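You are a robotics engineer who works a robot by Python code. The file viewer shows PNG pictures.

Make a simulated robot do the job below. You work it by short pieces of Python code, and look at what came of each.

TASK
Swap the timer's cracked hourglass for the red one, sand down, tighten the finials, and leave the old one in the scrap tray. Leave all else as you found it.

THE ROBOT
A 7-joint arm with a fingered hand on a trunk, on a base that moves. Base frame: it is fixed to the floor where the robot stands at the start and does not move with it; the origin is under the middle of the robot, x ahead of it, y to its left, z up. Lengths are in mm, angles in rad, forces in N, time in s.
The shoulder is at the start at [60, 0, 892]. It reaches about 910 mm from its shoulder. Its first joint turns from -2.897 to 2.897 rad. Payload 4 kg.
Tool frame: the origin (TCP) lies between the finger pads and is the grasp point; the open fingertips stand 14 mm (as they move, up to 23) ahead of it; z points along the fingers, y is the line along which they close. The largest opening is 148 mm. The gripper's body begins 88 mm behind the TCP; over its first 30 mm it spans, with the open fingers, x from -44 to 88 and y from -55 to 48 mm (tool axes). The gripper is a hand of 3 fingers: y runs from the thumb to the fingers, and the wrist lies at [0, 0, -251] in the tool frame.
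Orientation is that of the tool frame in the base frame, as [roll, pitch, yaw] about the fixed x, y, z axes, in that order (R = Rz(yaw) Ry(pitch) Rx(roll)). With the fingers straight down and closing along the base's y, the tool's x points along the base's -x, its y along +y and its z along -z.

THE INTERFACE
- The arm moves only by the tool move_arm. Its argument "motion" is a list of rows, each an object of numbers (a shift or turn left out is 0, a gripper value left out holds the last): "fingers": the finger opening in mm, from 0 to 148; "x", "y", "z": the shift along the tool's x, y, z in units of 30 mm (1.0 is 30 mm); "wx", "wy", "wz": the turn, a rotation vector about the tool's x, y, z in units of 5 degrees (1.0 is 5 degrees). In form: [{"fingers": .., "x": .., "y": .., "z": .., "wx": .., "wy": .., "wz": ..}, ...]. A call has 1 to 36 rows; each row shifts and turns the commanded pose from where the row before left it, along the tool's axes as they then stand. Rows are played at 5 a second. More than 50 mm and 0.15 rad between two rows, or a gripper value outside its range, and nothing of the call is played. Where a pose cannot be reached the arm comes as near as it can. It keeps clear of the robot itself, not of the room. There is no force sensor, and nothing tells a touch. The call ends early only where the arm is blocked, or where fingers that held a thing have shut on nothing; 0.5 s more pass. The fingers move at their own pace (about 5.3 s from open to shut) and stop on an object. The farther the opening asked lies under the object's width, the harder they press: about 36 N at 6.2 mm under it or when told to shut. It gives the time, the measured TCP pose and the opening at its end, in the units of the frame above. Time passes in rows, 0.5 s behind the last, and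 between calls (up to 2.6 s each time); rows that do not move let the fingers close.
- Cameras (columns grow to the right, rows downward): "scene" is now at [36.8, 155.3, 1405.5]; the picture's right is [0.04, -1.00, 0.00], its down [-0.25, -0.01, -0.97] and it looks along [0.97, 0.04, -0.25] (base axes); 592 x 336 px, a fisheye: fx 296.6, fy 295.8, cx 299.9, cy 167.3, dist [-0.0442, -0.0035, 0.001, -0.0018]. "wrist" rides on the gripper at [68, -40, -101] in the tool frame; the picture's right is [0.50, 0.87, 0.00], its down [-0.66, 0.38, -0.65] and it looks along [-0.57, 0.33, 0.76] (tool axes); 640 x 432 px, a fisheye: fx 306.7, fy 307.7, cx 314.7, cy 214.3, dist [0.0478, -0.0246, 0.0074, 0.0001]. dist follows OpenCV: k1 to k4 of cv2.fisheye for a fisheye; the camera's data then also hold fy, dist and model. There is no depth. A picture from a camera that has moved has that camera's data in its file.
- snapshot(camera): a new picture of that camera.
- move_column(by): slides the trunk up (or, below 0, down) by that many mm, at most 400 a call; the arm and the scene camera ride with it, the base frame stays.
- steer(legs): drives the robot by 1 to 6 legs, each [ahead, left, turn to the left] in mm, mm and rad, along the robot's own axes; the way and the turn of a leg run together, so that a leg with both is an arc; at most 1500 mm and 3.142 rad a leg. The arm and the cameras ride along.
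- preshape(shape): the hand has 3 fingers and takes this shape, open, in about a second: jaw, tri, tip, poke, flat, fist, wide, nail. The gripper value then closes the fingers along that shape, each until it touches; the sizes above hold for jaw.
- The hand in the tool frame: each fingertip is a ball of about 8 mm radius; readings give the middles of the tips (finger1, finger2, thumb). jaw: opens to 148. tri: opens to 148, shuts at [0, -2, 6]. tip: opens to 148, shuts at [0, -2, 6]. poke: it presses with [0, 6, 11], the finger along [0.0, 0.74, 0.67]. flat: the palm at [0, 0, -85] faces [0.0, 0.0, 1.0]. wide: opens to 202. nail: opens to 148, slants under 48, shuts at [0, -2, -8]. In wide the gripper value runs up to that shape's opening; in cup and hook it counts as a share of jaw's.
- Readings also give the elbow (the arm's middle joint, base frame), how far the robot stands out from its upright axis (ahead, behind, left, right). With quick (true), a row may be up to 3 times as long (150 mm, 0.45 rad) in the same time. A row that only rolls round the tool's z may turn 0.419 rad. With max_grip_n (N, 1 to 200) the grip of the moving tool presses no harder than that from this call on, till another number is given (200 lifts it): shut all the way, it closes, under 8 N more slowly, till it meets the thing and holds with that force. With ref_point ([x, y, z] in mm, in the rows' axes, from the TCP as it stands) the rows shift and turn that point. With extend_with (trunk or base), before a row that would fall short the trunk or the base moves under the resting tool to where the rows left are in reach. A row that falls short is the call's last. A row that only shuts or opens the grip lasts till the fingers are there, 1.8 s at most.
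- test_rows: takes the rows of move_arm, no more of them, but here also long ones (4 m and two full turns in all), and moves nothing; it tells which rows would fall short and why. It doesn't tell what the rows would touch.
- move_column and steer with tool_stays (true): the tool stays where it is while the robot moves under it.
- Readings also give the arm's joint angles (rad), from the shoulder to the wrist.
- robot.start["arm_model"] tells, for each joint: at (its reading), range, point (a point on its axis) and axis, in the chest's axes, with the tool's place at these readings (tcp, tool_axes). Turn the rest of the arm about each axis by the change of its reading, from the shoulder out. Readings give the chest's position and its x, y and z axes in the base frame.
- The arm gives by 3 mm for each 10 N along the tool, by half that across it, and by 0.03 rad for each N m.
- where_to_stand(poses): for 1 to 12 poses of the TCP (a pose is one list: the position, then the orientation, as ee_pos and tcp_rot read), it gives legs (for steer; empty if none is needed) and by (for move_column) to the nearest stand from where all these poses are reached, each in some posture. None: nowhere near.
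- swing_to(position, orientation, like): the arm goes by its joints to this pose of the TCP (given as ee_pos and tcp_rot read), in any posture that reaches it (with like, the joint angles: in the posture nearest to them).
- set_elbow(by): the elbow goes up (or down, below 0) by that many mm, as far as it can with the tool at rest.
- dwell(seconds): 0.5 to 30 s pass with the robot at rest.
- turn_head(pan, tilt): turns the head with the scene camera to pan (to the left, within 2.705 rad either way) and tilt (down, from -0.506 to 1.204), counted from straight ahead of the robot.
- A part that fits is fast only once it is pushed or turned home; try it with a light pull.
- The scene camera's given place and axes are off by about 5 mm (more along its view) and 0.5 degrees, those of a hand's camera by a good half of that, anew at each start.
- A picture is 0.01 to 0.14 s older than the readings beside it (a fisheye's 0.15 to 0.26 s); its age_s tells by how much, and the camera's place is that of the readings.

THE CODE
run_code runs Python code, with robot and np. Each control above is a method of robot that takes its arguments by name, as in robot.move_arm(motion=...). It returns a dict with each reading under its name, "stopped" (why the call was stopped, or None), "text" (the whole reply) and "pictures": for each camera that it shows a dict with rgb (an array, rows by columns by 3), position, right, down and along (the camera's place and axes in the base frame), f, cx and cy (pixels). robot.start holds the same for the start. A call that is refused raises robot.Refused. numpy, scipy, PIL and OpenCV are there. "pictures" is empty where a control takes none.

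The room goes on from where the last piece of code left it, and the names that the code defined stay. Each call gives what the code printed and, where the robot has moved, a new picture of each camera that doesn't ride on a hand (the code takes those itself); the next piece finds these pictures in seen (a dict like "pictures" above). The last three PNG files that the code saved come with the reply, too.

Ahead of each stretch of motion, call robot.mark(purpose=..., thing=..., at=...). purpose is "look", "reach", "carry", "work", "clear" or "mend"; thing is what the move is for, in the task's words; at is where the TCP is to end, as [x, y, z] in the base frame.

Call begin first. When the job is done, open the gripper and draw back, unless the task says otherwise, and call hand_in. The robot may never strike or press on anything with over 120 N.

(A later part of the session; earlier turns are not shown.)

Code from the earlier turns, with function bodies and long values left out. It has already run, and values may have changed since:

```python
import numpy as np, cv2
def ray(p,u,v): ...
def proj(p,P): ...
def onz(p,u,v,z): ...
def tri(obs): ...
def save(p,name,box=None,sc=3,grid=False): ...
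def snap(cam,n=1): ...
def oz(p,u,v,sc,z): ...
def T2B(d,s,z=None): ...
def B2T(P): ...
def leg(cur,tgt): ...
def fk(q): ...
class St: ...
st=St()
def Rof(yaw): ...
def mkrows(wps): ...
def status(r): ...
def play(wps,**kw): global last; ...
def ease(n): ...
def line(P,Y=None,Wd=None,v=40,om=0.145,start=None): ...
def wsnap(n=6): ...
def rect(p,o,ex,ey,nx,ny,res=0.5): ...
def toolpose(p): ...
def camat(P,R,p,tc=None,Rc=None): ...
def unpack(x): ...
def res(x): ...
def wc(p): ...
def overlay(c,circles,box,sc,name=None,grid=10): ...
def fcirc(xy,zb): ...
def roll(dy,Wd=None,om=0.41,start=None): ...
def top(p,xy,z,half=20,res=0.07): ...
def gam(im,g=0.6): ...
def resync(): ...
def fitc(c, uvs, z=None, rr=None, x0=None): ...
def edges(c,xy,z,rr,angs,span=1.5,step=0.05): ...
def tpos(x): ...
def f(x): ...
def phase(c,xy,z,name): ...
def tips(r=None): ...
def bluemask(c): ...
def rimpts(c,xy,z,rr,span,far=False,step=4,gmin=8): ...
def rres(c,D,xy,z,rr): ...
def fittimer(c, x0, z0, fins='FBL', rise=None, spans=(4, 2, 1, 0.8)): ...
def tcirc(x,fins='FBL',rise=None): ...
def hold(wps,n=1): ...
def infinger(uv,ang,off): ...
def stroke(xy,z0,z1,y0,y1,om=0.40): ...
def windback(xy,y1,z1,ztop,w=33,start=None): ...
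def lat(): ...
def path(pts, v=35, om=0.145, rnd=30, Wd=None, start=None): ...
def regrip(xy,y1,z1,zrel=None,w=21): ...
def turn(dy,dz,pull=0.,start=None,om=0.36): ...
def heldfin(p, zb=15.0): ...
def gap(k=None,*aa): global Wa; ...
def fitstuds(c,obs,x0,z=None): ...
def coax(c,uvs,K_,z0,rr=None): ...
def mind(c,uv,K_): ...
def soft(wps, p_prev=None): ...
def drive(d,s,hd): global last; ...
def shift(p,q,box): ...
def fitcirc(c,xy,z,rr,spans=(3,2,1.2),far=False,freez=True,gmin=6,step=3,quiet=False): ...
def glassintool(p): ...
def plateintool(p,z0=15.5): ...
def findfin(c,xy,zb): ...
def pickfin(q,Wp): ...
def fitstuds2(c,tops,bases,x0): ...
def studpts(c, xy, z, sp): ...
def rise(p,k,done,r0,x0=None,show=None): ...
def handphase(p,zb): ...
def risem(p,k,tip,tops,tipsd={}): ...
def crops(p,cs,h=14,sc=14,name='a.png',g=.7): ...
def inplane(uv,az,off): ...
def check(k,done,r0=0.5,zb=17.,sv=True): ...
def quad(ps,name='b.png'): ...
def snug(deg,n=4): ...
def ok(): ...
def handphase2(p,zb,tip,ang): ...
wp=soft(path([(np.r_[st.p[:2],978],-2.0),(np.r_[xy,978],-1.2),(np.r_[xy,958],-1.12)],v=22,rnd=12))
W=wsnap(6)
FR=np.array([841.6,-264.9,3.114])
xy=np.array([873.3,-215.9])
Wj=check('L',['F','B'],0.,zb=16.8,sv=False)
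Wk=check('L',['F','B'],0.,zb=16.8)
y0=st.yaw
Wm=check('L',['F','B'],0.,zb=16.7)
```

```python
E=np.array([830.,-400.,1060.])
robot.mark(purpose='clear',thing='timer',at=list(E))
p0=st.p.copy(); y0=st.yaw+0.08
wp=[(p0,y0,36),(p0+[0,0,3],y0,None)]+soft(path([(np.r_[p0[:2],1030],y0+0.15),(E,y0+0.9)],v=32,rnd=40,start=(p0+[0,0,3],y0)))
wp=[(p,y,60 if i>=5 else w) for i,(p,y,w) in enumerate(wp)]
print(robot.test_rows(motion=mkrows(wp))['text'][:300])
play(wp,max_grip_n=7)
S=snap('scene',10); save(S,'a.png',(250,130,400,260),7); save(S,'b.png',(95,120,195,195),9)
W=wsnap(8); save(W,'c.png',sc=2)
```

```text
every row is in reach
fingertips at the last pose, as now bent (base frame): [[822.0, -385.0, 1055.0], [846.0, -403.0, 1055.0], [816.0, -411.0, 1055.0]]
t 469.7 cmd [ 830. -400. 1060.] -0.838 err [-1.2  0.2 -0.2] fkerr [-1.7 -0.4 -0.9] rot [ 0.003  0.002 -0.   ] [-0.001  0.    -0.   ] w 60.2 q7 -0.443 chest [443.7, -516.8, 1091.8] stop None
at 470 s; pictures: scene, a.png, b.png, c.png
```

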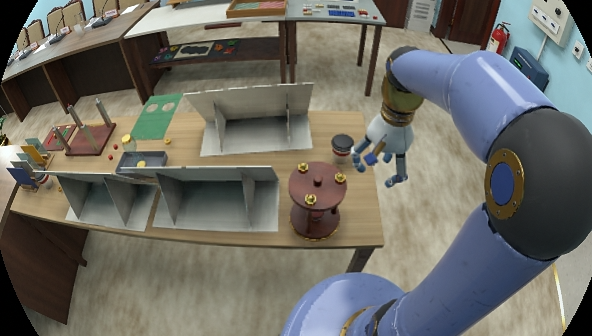

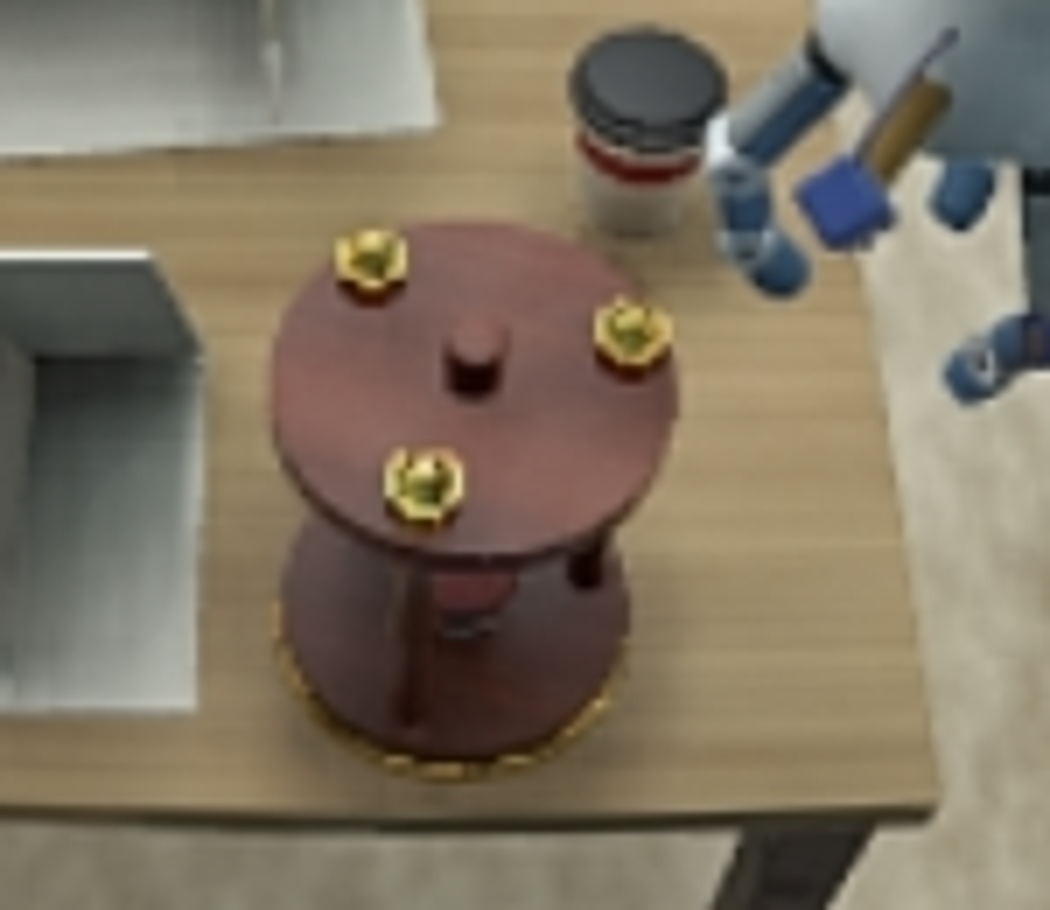

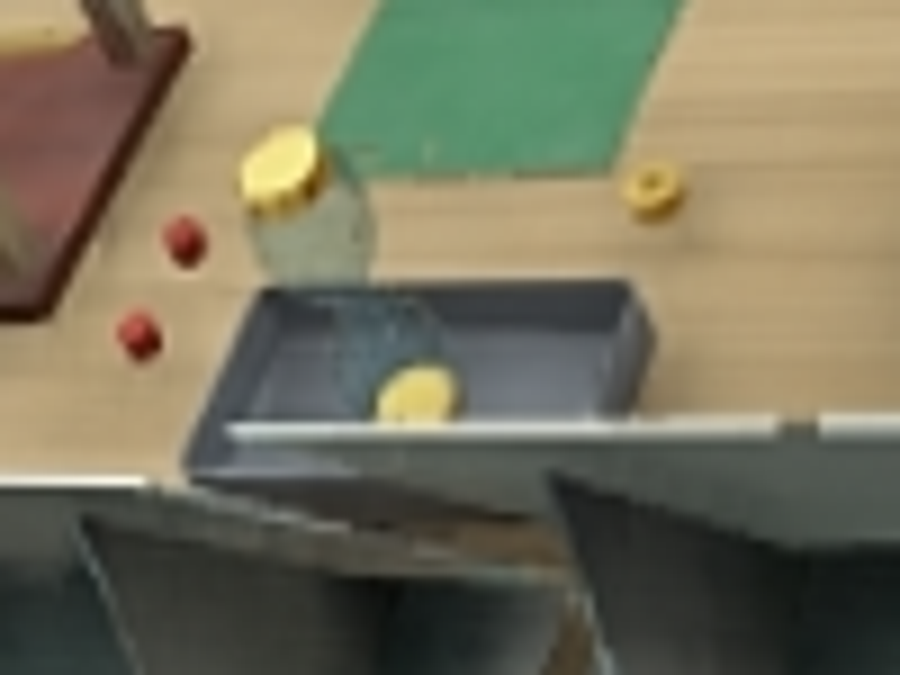

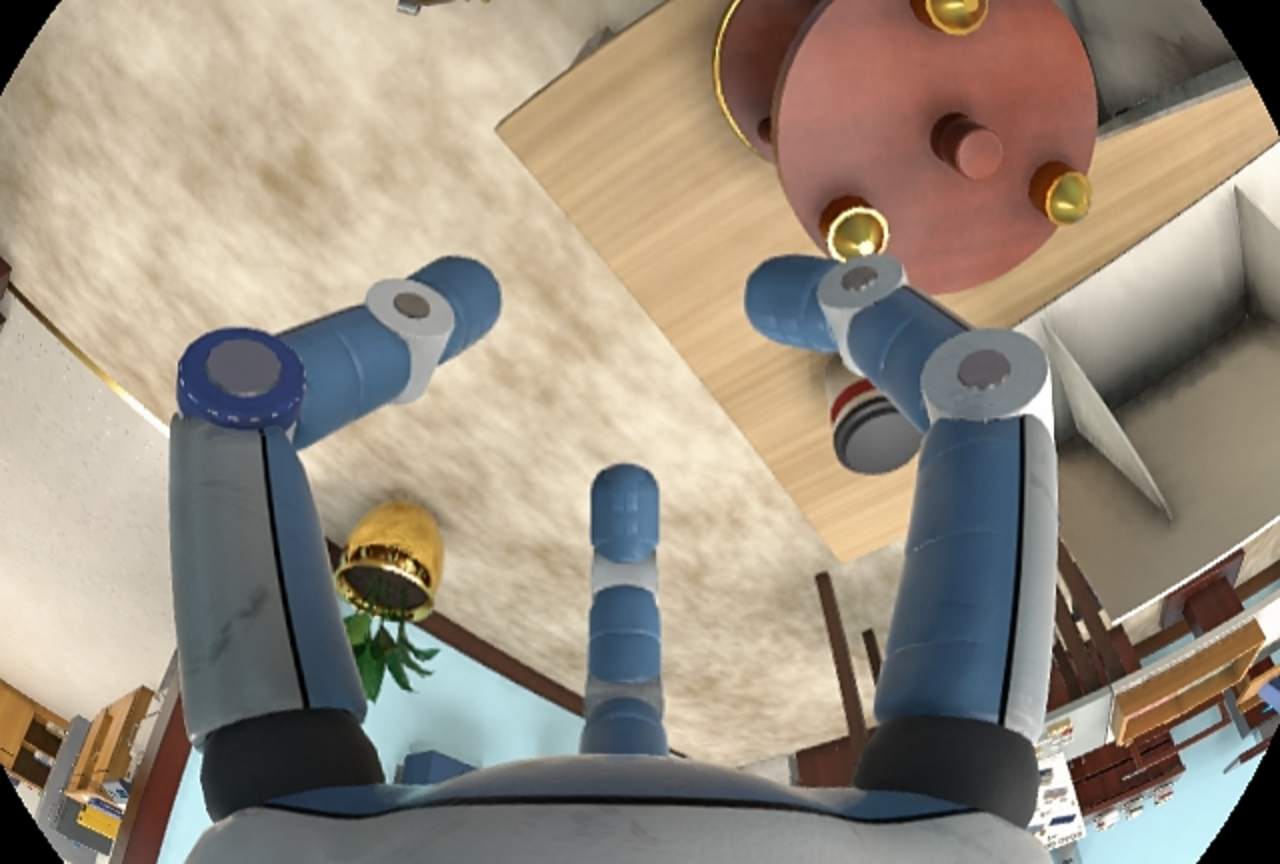

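Request:
hand_in()

```text
Handed in.
```

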